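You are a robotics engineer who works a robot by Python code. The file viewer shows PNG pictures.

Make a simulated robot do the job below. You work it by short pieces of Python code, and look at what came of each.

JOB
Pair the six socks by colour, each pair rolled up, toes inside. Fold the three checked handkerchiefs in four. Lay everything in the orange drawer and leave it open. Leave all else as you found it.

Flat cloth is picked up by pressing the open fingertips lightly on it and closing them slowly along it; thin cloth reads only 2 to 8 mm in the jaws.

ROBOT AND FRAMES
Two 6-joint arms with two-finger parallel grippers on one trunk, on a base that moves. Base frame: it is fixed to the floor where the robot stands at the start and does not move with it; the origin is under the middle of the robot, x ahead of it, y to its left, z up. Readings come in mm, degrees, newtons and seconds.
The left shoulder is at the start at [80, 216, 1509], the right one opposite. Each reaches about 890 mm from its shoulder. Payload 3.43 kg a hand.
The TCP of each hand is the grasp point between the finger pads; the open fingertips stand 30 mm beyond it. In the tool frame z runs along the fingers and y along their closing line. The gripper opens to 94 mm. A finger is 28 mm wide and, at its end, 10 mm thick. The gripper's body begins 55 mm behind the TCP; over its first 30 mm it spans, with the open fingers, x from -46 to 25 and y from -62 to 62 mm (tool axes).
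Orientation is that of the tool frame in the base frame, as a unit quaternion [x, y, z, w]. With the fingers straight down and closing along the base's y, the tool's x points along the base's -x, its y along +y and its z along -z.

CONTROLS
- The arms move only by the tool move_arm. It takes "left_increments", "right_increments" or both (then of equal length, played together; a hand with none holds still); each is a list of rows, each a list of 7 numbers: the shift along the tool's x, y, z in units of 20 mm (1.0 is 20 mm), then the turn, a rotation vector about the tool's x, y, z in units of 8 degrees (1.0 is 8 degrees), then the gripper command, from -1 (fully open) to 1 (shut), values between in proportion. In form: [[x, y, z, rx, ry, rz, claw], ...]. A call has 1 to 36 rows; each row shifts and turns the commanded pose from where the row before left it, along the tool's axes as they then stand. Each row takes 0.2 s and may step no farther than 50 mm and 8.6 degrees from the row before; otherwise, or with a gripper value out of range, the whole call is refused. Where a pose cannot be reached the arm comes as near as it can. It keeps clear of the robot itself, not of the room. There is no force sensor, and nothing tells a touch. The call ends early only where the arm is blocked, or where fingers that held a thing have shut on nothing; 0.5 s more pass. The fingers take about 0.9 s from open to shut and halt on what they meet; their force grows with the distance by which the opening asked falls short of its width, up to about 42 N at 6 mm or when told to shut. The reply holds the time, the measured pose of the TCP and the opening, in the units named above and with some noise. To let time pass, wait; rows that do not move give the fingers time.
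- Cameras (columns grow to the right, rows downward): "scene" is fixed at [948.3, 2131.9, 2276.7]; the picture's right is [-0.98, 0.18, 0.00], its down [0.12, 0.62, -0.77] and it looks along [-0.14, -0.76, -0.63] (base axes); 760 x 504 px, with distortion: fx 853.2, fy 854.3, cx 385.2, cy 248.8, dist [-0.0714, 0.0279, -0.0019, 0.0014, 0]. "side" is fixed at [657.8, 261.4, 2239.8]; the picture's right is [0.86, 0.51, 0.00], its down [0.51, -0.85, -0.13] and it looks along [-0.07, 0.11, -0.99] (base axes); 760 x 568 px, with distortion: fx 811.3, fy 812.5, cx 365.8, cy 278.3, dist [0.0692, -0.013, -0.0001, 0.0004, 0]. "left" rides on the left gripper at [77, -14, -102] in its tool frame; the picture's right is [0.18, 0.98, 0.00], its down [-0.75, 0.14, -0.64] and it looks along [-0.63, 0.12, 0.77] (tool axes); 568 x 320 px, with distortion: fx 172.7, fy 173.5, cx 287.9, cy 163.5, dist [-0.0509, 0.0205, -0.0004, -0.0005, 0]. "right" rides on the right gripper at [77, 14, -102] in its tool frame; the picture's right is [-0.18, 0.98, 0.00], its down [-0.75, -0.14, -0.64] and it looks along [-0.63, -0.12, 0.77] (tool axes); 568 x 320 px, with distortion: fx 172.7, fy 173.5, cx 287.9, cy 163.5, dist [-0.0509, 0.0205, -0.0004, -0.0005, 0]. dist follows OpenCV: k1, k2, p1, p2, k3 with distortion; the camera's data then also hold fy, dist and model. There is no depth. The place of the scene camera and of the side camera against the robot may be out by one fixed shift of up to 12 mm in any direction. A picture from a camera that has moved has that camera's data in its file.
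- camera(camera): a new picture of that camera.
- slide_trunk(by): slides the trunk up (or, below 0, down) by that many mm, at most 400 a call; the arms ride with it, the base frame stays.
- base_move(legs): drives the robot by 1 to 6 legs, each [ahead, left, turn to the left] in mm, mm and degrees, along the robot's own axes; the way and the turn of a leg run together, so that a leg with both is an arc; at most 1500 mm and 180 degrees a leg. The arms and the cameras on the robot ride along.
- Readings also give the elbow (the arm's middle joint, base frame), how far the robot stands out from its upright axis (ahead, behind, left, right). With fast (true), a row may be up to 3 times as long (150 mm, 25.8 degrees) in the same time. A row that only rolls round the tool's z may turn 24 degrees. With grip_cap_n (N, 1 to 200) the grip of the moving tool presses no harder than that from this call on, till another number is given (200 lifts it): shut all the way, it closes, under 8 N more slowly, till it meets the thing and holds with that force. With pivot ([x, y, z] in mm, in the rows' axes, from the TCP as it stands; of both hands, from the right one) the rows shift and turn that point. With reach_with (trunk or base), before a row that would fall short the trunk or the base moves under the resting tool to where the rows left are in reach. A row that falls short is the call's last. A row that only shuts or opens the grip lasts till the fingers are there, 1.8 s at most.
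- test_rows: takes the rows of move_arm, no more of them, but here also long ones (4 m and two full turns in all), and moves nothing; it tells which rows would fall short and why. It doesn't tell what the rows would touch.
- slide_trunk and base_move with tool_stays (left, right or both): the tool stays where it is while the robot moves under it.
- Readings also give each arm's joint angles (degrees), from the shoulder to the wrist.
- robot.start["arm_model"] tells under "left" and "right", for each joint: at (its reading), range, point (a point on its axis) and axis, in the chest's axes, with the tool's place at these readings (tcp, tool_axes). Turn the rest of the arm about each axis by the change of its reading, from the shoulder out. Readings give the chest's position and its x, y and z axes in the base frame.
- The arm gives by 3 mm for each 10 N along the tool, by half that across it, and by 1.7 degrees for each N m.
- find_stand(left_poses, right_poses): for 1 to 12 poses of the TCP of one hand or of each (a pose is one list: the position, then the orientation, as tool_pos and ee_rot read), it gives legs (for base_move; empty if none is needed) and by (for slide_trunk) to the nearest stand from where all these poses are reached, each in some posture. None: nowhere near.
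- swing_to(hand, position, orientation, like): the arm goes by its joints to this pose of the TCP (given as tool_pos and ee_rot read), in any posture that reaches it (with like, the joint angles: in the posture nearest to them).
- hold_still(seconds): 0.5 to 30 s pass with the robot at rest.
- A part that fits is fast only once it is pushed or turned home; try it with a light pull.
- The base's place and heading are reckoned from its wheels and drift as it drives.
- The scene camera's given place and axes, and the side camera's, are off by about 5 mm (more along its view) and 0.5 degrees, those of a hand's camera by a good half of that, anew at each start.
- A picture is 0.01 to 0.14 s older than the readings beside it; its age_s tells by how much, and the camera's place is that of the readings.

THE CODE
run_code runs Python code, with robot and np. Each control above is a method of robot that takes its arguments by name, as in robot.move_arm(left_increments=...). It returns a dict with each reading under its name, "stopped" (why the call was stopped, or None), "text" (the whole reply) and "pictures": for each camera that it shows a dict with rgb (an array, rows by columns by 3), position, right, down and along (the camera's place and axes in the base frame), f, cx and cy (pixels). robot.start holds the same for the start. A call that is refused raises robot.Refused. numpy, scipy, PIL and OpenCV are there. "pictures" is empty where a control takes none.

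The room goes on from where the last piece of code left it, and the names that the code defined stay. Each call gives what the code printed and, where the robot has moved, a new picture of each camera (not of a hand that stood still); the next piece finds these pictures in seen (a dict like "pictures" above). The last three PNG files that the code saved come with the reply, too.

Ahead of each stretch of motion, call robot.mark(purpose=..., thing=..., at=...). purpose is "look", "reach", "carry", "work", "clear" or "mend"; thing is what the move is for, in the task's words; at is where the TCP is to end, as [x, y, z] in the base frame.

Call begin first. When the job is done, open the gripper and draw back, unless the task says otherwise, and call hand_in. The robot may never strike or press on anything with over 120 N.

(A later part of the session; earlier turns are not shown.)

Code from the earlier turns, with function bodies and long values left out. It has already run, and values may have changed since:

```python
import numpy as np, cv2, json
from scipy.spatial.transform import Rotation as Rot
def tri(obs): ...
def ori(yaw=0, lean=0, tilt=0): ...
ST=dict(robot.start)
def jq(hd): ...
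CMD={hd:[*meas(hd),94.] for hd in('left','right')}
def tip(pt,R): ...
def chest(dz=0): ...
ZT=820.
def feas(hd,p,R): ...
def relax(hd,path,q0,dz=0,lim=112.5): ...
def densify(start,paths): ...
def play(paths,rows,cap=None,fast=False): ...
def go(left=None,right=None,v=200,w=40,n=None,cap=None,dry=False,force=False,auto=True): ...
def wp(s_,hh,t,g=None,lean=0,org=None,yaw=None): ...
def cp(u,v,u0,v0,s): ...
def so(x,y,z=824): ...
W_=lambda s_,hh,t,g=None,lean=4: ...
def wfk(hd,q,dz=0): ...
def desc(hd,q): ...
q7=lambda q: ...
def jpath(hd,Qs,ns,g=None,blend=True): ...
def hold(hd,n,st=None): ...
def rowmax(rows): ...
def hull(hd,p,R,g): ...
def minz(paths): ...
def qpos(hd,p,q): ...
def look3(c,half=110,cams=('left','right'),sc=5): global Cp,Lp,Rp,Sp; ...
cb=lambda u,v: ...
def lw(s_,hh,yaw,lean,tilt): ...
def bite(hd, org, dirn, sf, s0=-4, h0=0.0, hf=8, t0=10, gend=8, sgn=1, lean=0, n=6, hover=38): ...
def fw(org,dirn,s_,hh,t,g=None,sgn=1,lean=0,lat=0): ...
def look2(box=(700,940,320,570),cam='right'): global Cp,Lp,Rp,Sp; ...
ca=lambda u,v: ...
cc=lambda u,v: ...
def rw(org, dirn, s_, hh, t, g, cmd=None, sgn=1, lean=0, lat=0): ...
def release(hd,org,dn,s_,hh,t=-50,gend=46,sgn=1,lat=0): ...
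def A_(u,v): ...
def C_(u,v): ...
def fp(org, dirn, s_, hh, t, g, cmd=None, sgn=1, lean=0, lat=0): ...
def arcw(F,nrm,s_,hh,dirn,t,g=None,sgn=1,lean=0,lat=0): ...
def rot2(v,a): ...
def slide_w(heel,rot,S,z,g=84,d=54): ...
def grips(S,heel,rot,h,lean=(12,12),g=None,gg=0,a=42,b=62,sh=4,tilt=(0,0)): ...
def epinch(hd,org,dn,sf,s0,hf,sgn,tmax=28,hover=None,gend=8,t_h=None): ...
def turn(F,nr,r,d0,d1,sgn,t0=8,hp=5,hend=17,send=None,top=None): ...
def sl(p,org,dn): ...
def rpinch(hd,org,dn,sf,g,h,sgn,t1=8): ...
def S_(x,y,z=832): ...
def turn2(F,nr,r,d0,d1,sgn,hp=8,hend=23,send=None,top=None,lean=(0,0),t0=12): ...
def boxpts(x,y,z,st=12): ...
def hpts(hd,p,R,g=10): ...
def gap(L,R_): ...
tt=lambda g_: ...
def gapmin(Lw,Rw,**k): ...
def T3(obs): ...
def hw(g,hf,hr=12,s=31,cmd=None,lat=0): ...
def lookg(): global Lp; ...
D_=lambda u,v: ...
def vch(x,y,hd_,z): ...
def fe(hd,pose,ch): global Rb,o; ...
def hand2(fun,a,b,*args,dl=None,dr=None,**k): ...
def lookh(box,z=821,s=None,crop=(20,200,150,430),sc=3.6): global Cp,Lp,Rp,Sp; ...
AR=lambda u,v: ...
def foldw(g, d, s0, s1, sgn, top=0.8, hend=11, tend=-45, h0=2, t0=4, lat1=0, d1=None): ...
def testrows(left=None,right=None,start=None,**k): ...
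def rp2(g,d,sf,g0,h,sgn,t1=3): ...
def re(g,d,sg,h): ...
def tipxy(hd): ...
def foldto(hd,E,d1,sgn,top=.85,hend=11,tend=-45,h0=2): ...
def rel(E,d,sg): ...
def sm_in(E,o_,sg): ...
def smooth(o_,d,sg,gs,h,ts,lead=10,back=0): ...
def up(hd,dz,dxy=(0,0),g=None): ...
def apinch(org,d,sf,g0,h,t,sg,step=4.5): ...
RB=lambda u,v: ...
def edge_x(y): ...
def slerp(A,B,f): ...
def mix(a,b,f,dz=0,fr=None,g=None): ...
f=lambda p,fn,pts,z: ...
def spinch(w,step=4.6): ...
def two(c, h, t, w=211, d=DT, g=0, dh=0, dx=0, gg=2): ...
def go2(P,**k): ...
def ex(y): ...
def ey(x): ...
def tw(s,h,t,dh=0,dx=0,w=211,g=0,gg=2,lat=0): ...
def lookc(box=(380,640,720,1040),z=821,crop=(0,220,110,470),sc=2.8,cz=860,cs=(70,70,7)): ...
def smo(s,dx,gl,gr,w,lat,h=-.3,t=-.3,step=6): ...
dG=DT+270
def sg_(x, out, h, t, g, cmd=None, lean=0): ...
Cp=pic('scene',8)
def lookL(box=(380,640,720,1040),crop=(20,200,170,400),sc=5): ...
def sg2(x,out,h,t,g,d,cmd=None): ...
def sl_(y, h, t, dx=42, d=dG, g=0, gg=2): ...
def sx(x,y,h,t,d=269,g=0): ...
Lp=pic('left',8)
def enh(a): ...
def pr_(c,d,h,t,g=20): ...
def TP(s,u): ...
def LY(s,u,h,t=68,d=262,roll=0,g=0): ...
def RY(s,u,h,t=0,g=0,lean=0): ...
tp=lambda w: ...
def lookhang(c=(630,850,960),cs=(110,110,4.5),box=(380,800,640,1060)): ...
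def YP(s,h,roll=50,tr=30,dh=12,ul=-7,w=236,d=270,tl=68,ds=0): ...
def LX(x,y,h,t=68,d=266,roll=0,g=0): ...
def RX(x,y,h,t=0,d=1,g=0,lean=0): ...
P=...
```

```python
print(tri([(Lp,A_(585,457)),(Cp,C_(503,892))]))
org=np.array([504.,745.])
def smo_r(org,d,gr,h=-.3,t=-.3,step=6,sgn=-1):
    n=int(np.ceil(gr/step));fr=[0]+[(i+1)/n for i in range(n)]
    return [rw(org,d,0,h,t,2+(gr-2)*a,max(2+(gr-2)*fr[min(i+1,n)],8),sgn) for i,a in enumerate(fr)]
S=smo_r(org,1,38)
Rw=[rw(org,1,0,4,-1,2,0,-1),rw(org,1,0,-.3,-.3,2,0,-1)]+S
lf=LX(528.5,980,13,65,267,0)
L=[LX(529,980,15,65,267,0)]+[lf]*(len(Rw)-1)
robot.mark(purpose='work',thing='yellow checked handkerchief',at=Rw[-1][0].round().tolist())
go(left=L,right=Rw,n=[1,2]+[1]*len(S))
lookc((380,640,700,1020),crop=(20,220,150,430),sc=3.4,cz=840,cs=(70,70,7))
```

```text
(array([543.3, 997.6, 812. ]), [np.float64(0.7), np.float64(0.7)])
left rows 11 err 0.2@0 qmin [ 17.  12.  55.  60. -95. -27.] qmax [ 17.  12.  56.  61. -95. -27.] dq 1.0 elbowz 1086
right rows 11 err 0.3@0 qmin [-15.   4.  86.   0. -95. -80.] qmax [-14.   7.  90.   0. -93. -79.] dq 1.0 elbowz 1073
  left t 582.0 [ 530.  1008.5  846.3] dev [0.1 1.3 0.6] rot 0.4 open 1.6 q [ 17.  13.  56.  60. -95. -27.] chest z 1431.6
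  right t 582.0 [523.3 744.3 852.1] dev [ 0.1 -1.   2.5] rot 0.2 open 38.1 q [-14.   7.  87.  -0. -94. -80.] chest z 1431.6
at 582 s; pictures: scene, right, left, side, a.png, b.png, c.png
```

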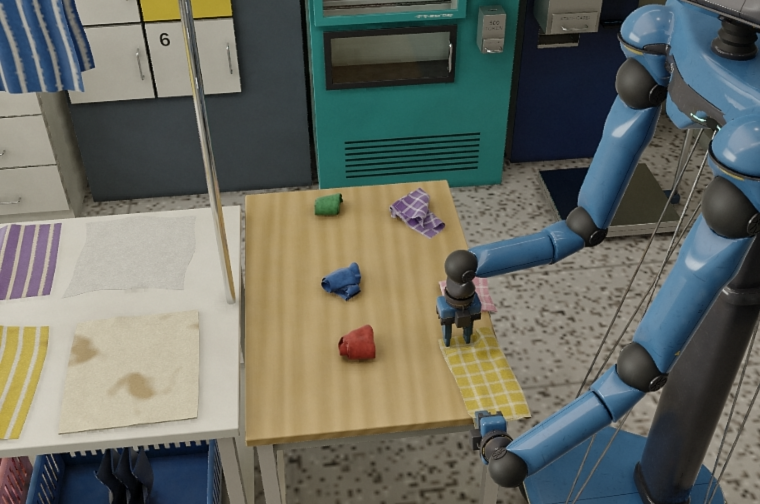

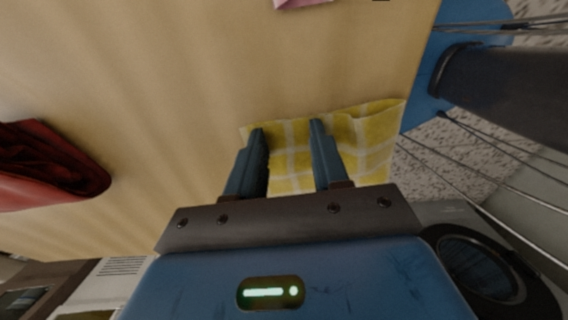

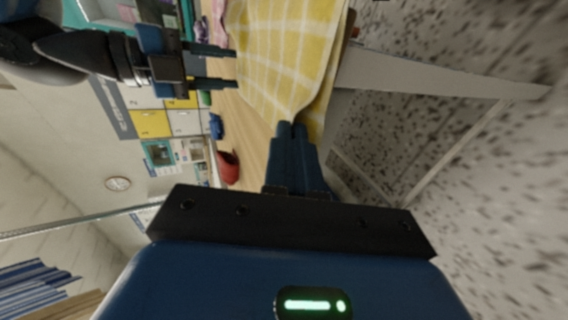

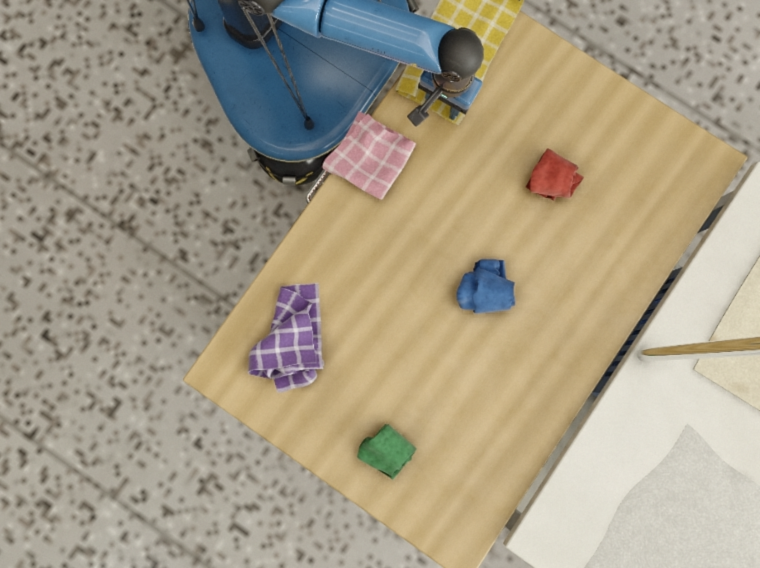

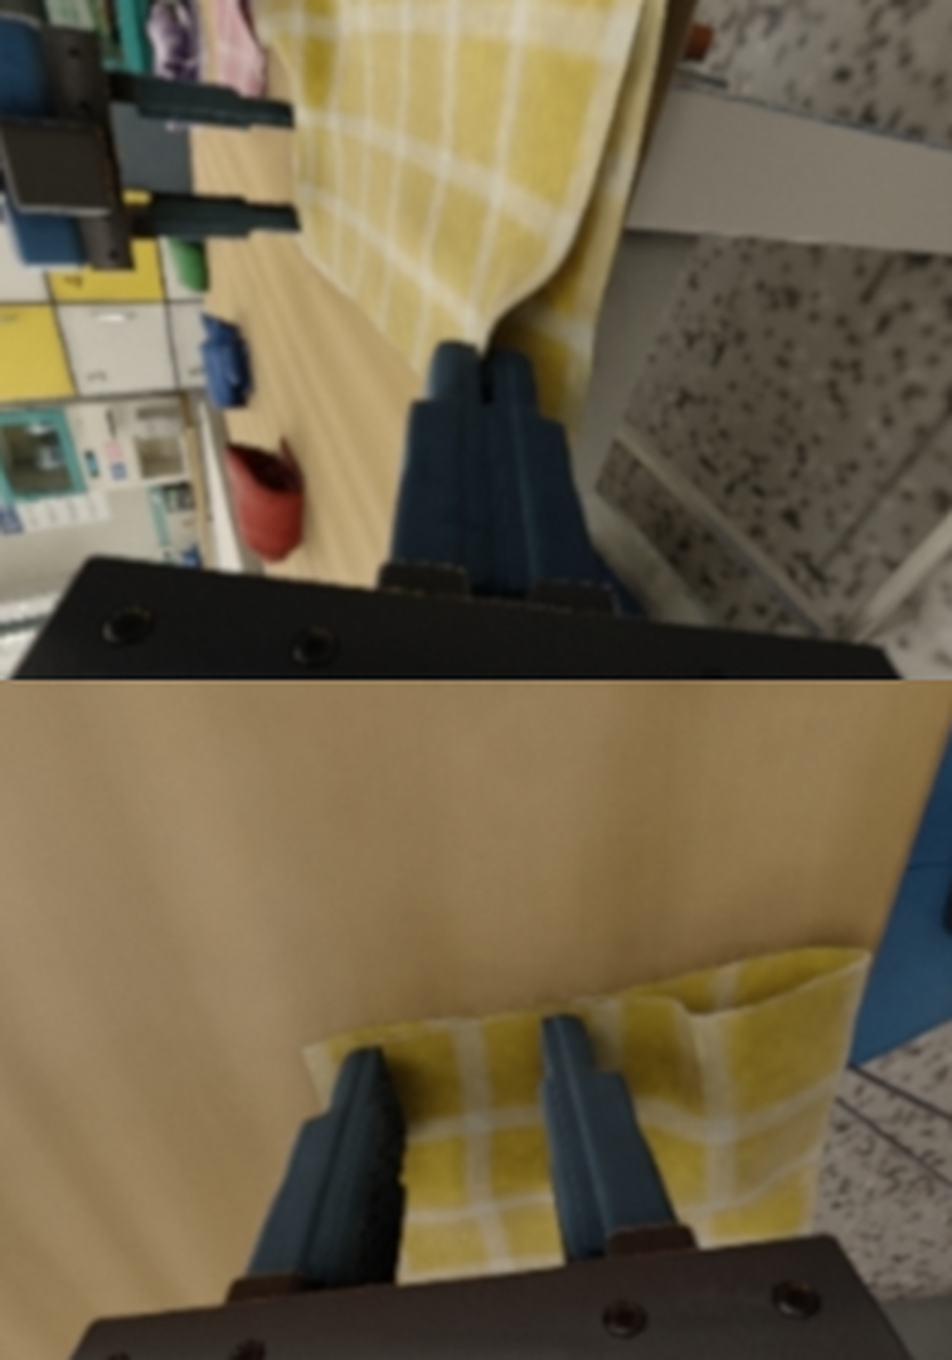

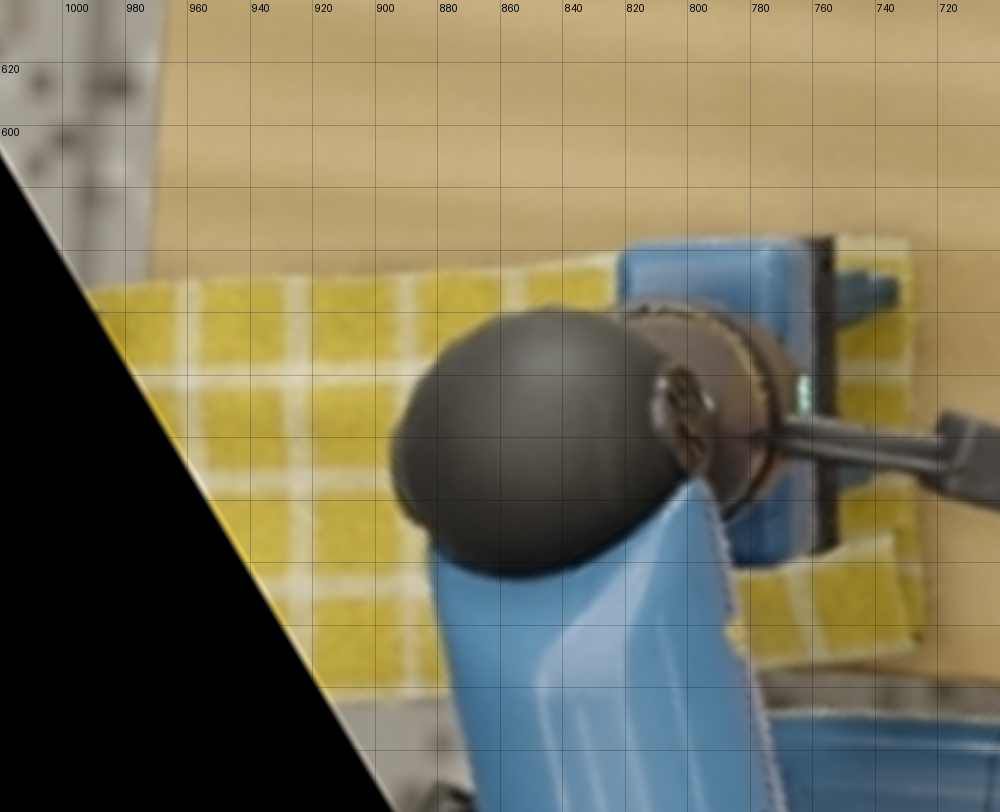

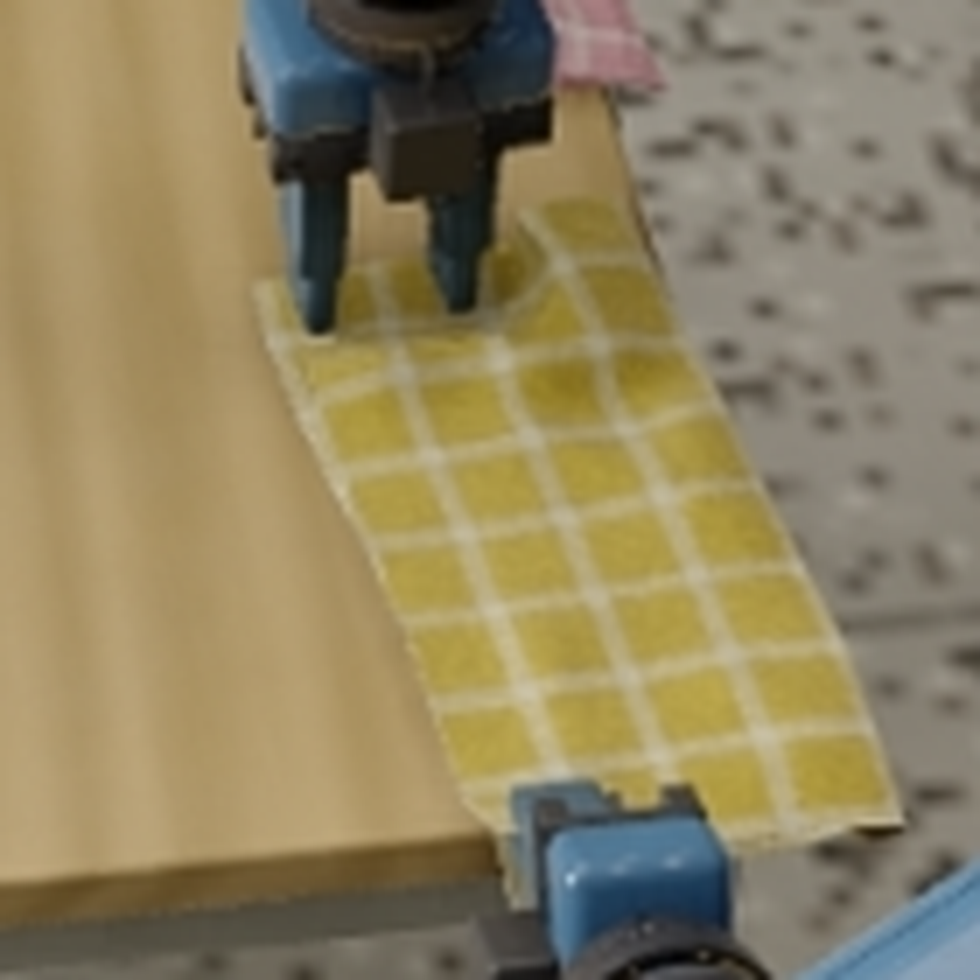

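```python
ra=rw(np.array([491.,745.5]),-2,0,-.5,0,38,38,-1);rb=rw(np.array([478.,746.5]),-5,0,-.5,0,38,38,-1)
la=LX(527.5,980,13,65,265,0);lb=LX(526.5,980.5,13,65,263,0)
lo=LX(526.5,980.5,13.5,65,263,0,14);lw=LX(528,1010,15,66,265,0,16)
lm=sg2(495,44,8,70,40,dG);lp=sg2(474,40,2,72,46,dG)
robot.mark(purpose='work',thing='yellow checked handkerchief',at=rb[0].round().tolist())
go(left=[la,lb],right=[ra,rb],n=[2,3])
robot.mark(purpose='reach',thing='yellow checked handkerchief',at=lp[0].round().tolist())
go(left=[(CMD['left'][0],CMD['left'][1],14),lw,lm,lp],n=[1,4,2,2])
lookc((380,640,700,1020),crop=(20,220,150,430),sc=3.4,cz=840,cs=(70,70,7))
```

```text
left rows 5 err 0.1@0 qmin [ 16.  13.  52.  59. -97. -30.] qmax [ 17.  15.  54.  60. -95. -28.] dq 1.0 elbowz 1088
right rows 5 err 0.1@1 qmin [-15.   2.  87.   0. -94. -78.] qmax [-14.   6.  91.   0. -93. -73.] dq 2.0 elbowz 1071
  left t 583.5 [ 530.3 1009.   846.6] dev [0.5 1.5 0.9] rot 0.3 open 1.6 q [ 16.  15.  52.  59. -98. -30.] chest z 1431.6
  right t 583.5 [497.9 744.1 852.1] dev [ 1.  -0.7  2.6] rot 0.3 open 38.2 q [-15.   2.  92.  -0. -94. -73.] chest z 1431.6
left rows 9 err 0.3@7 qmin [  16.   11.   50.   58. -103.  -37.] qmax [ 26.  16.  52.  61. -97. -30.] dq 2.0 elbowz 1082
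  left t 586.1 [ 477.6 1045.7  832.4] dev [-0.3  1.3  1.1] rot 0.3 open 45.4 q [  26.   10.   51.   61. -103.  -36.] chest z 1431.6
at 586 s; pictures: scene, right, left, side, a.png, b.png, c.png
```

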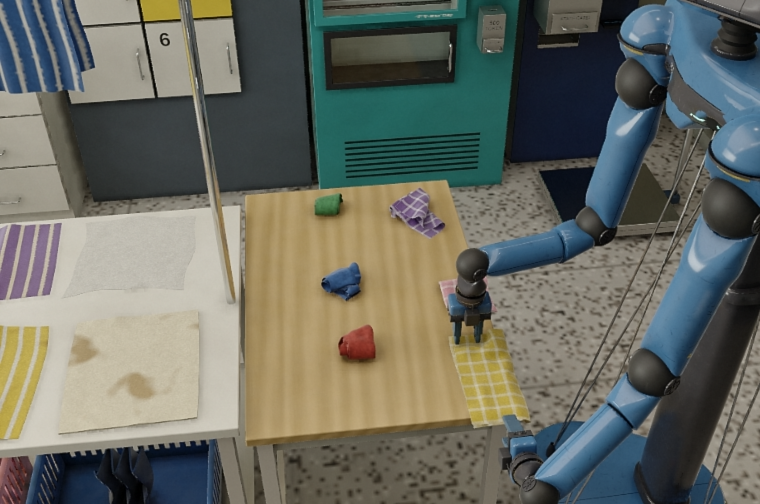

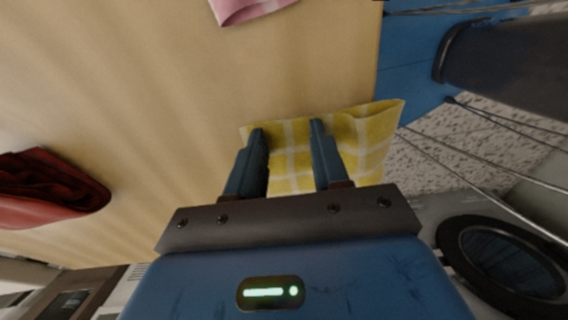

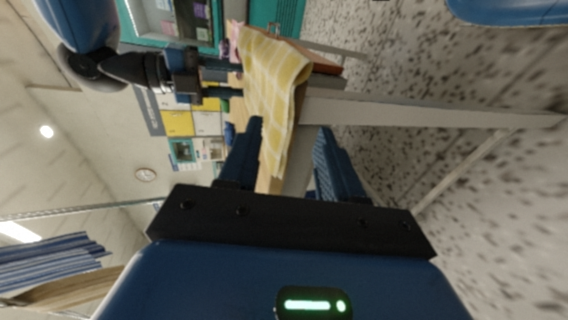

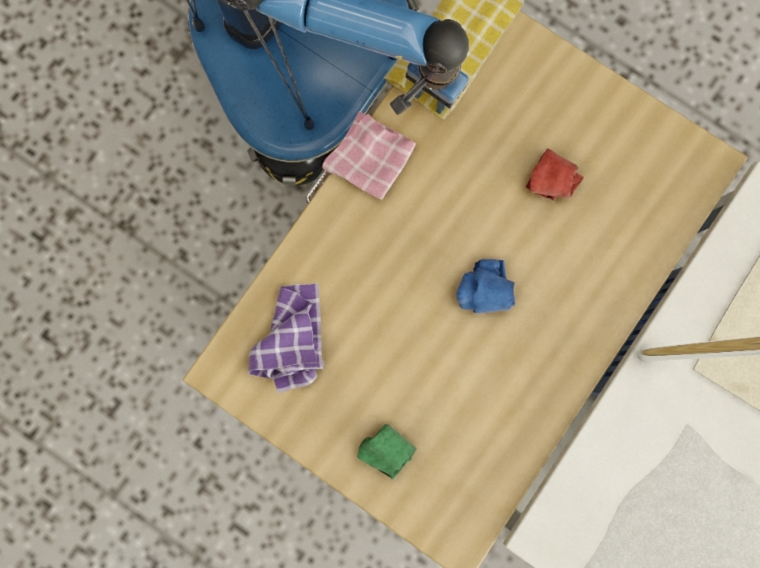

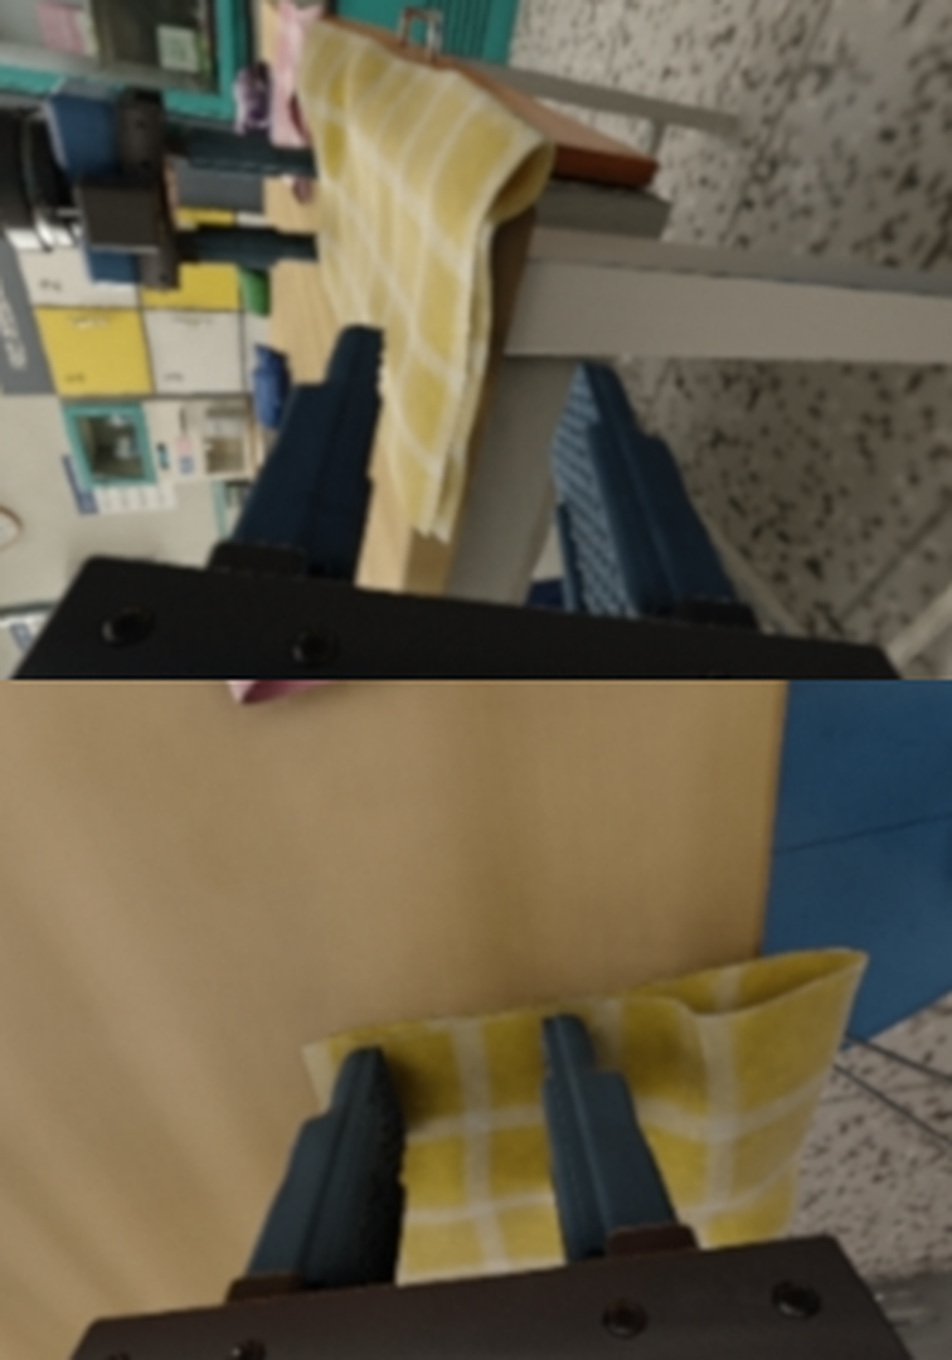

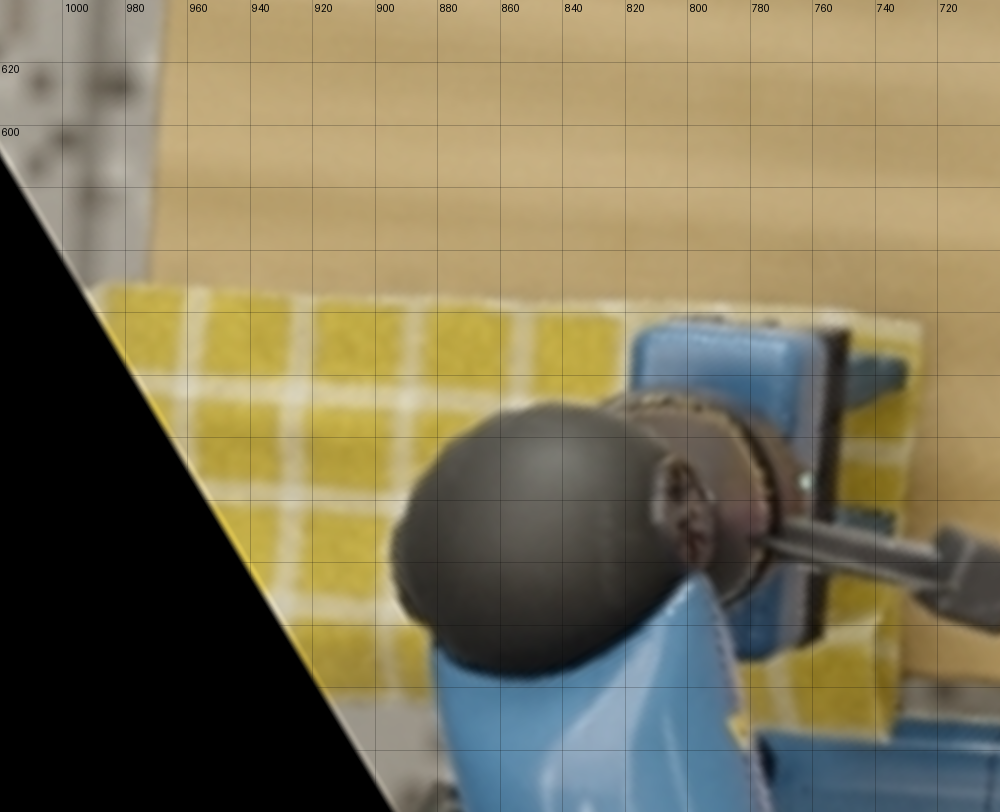

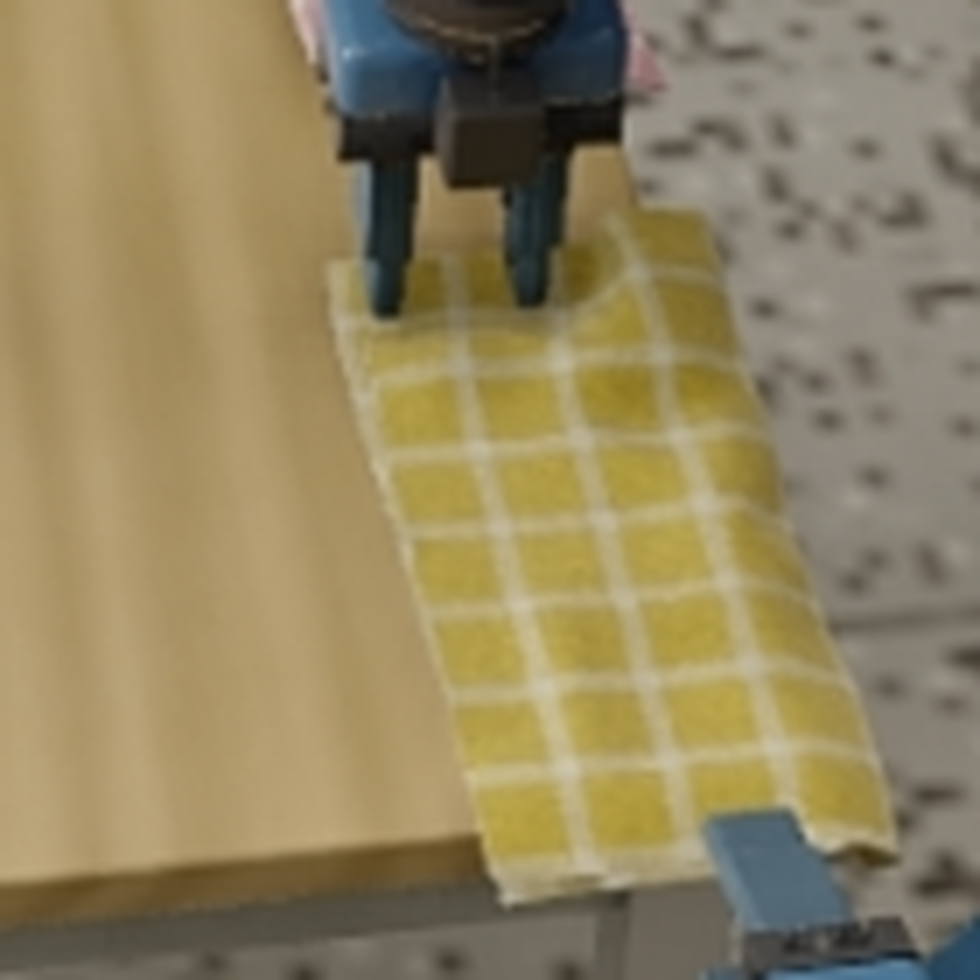

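```python
print(tri([(Lp,A_(417,527)),(Cp,C_(493,878))]),tri([(Lp,A_(445,540)),(Cp,C_(507,903))]),tri([(Lp,A_(550,145)),(Cp,C_(895,857))]))
li=sg2(481,4.5,2,72,46,dG)
robot.mark(purpose='reach',thing='yellow checked handkerchief',at=li[0].round().tolist())
go(left=[sg2(479,18,2,72,46,dG),li],n=[2,2])
pl,Rl,_=CMD['left']
go(left=[(pl,Rl,20),(pl,Rl,0)],n=[1,1],auto=False)
print(ST['left_opening'])
o,Rb=chest()
for t in(0,-20,-30,-40,-50):print(t,feas('left',*LX(472,746,10,t,dG)[:2]),feas('left',*LX(473,765,45,t,dG)[:2]),feas('left',*LX(475,800,75,t,dG)[:2]))
lookc((380,640,700,1020),crop=(20,220,150,430),sc=3.4,cz=840,cs=(70,70,7))
```

```text
(array([544.8, 993.3, 820. ]), [np.float64(3.4), np.float64(3.4)]) (array([ 542.7, 1001.1,  813.9]), [np.float64(1.3), np.float64(1.3)]) (array([ 420. , 1006.8,  811.2]), [np.float64(0.8), np.float64(0.8)])
left rows 4 err 0.3@1 qmin [  20.    9.   51.   62. -102.  -36.] qmax [ 25.  10.  52.  64. -98. -34.] dq 2.0 elbowz 1080
  left t 587.1 [ 483.5 1009.8  831.6] dev [0.6 1.3 0.3] rot 0.3 open 45.4 q [ 20.   9.  53.  64. -98. -34.] chest z 1431.6
left rows 2 err 0.0@0 qmin [ 20.   9.  52.  64. -98. -34.] qmax [ 20.   9.  52.  64. -98. -34.] dq 0.0 elbowz 1080
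  left t 588.4 [ 483.6 1009.8  832.7] dev [0.7 1.3 1.4] rot 0.1 open 2.2 q [ 20.   9.  53.  64. -99. -34.] chest z 1431.7
2.2
0 ([-45, 19, 71, 0, -90, 45], np.float64(0.0), 1102) ([-43, 17, 81, 0, -97, 43], np.float64(0.0), 1095) ([-40, 13, 91, 0, -104, 40], np.float64(0.2), 1088)
-20 ([-51, 33, 47, -12, -95, 52], np.float64(0.2), 1147) ([-50, 27, 62, -13, -104, 48], np.float64(0.0), 1128) ([-47, 22, 75, -15, -112, 43], np.float64(0.0), 1111)
-30 ([-54, 48, 14, -17, -87, 58], np.float64(5.5), 1216) ([-52, 35, 46, -18, -104, 51], np.float64(0.3), 1157) ([-50, 28, 64, -21, -114, 45], np.float64(0.0), 1128)
-40 ([-56, 53, 2, -20, -90, 62], np.float64(41.2), 1246) ([-55, 47, 19, -22, -99, 57], np.float64(21.5), 1213) ([-52, 34, 48, -26, -114, 48], np.float64(0.2), 1153)
-50 ([-57, 53, 2, -22, -98, 64], np.float64(77.5), 1242) ([-56, 54, 2, -24, -99, 62], np.float64(45.0), 1250) ([-54, 53, 6, -27, -101, 59], np.float64(2.6), 1243)
at 588 s; pictures: scene, left, side, a.png, b.png, c.png
```

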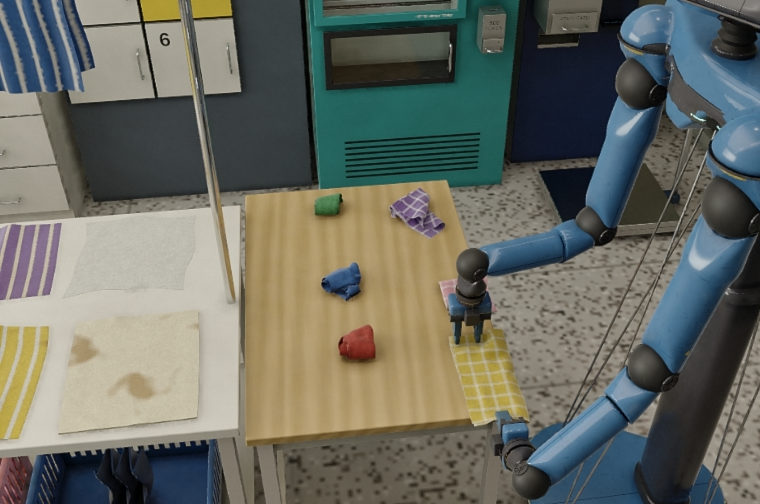

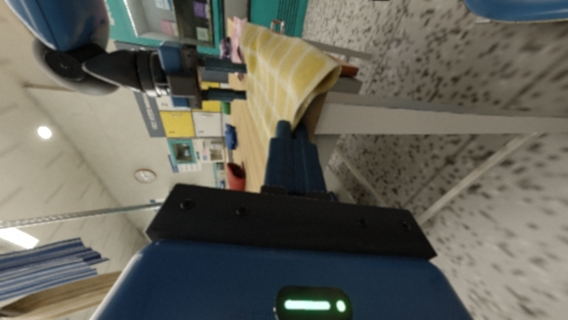

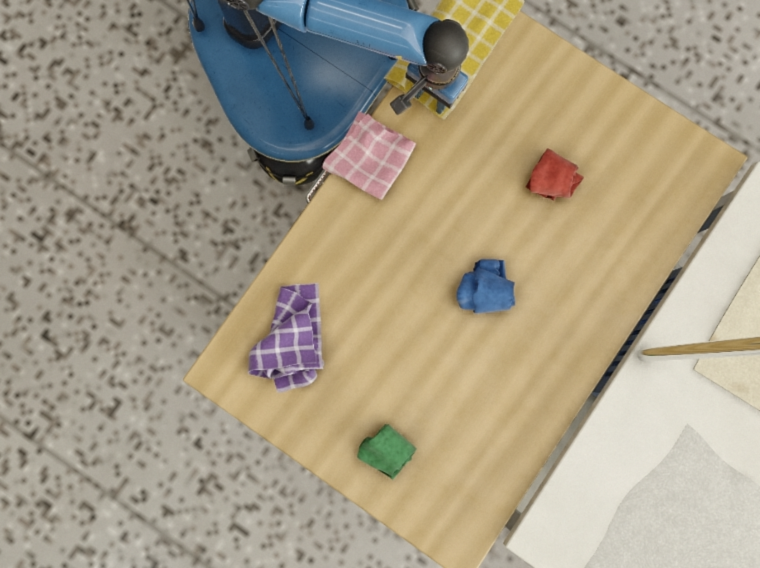

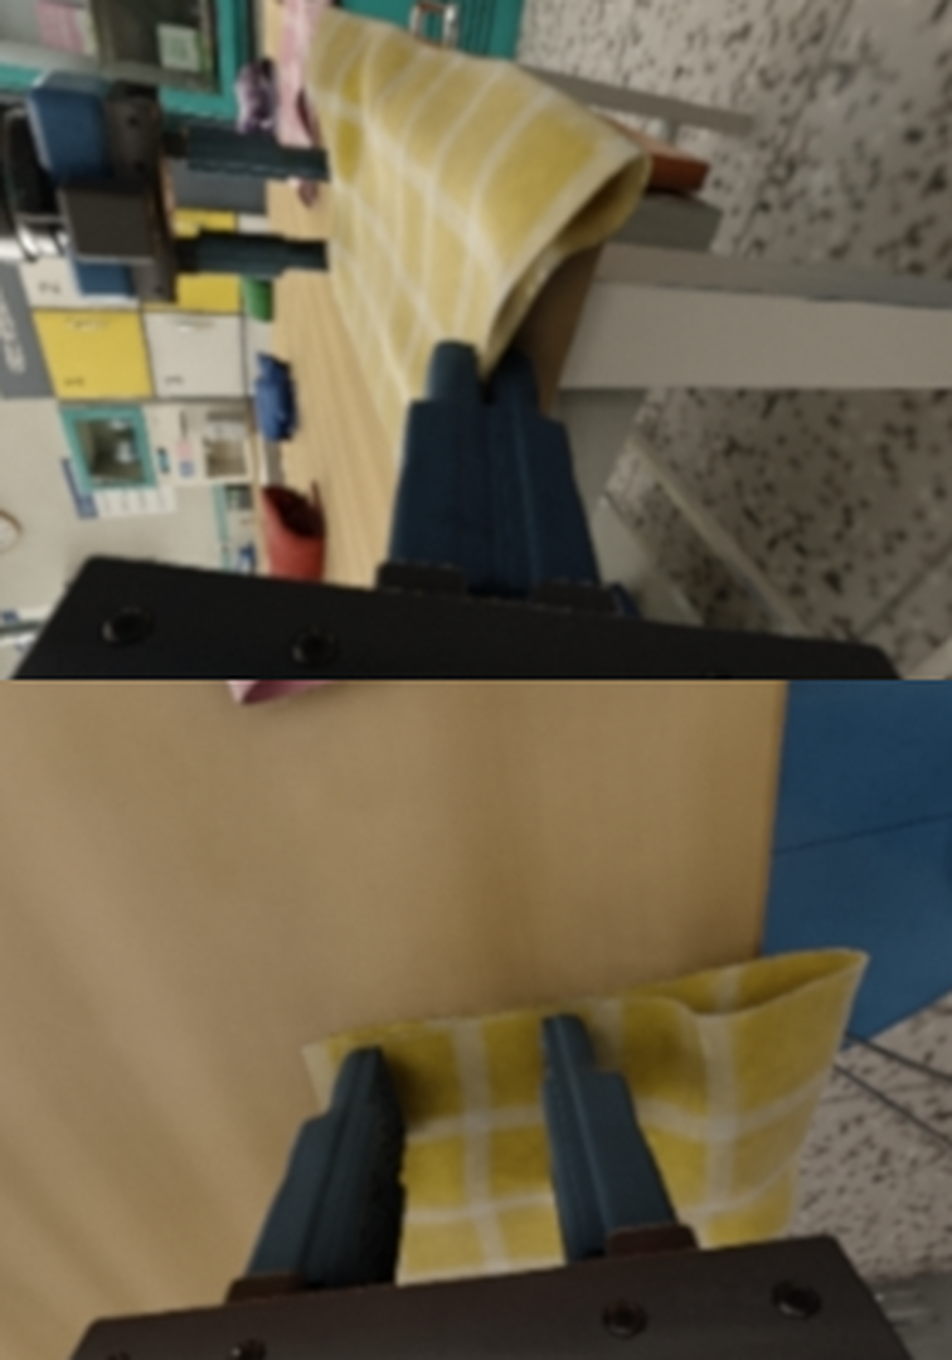

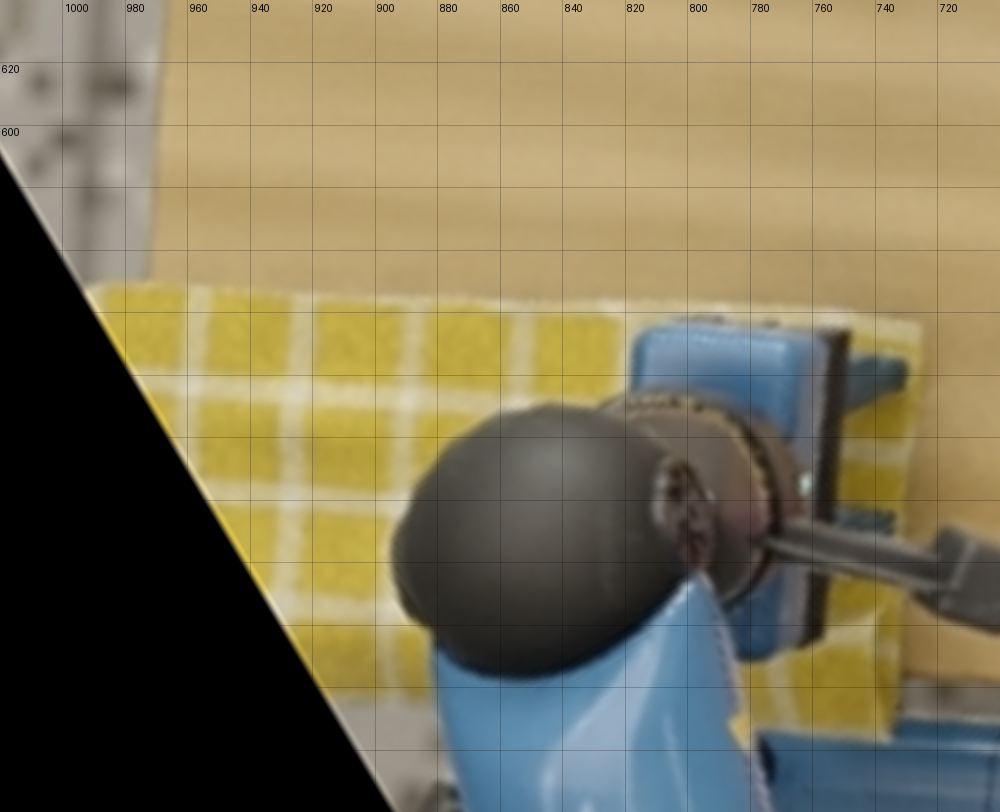

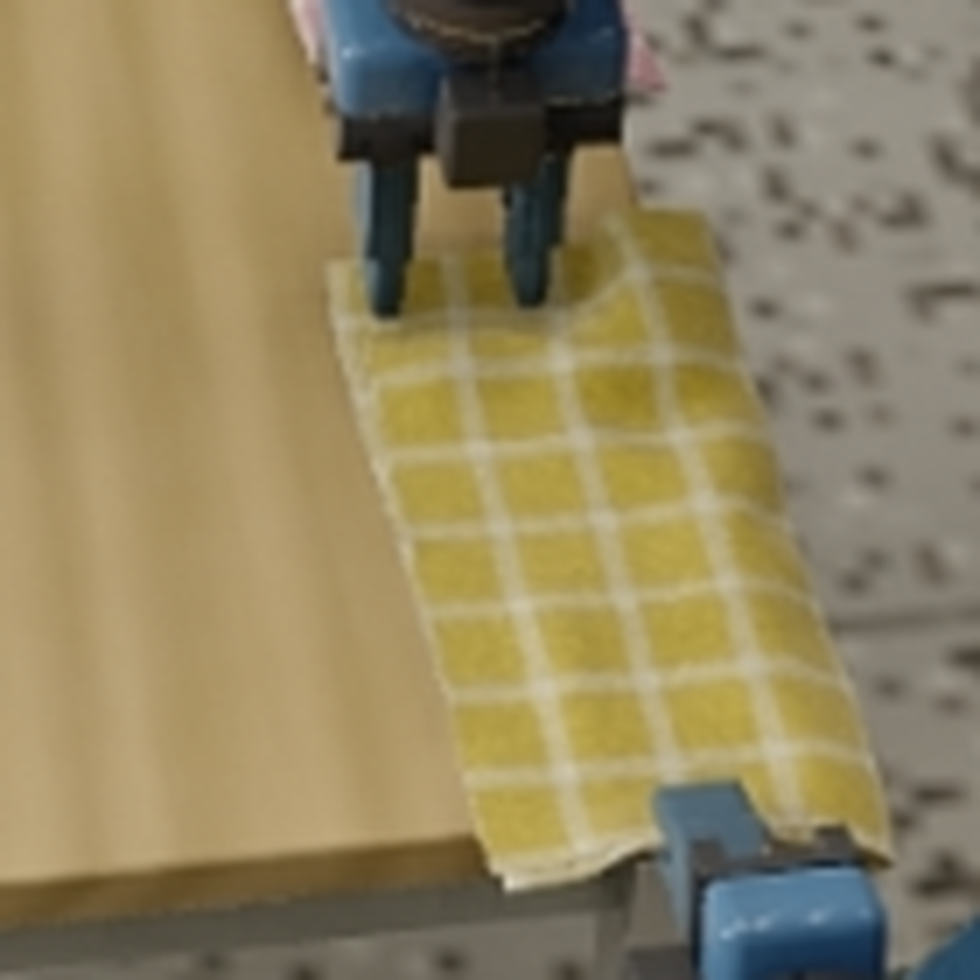

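```python
def LS(y,h,t,x0=481,g=0): return LX(x0-(980-y)*.047,y,h,t,dG,0,g)
r0=tuple(CMD['right']);Rpk=ori(10,5,25);rp=(np.array([455.,420,975]),Rpk,24)
Rw=[up('right',16,(0,0),38),mix(r0,rp,.25,dz=45,fr=.2,g=34),mix(r0,rp,.55,dz=30,fr=.5,g=28),mix(r0,rp,.85,dz=10,fr=.8,g=24),rp,rp]
L=[LS(980,8,72),LS(972,30,66),LS(943,68,50),LS(900,90,28),LS(850,92,6),LS(800,72,-12)]
n=[2,2,3,3,3,3]
print(gapmin(L,Rw,n=n))
assert gapmin(L,Rw,n=n).min()>60
robot.mark(purpose='work',thing='yellow checked handkerchief',at=L[-1][0].round().tolist())
go(left=L,right=Rw,n=n)
lookc((380,640,680,960),crop=(20,220,150,430),sc=3.4,cz=850,cs=(70,70,7))
```

```text
[197. 200. 215. 247. 276. 296. 311. 328. 346. 353. 352. 346. 339. 322. 288. 250. 228.]
right extra lean max 19.5 end 19.5
left rows 17 err 0.1@1 qmin [ -45.   -4.   53.   -9. -109.  -34.] qmax [ 20.  18. 108.  64. -97.  42.] dq 9.0 elbowz 1068
right rows 17 err 0.2@14 qmin [ -15.    1.   92.    0. -112.  -73.] qmax [ 46.   7. 110.  23. -95. -52.] dq 7.0 elbowz 1070
  left t 592.3 [472.7 794.4 921.4] dev [0.5 0.6 0.1] rot 0.3 open 2.2 q [ -45.   18.   83.   -9. -109.   42.] chest z 1431.6
  right t 592.3 [447.4 423.7 977. ] dev [ 0.1 -1.9  1.1] rot 0.2 open 25.3 q [  46.    7.  106.   23. -112.  -52.] chest z 1431.6
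at 593 s; pictures: scene, right, left, side, a.png, b.png, c.png
```

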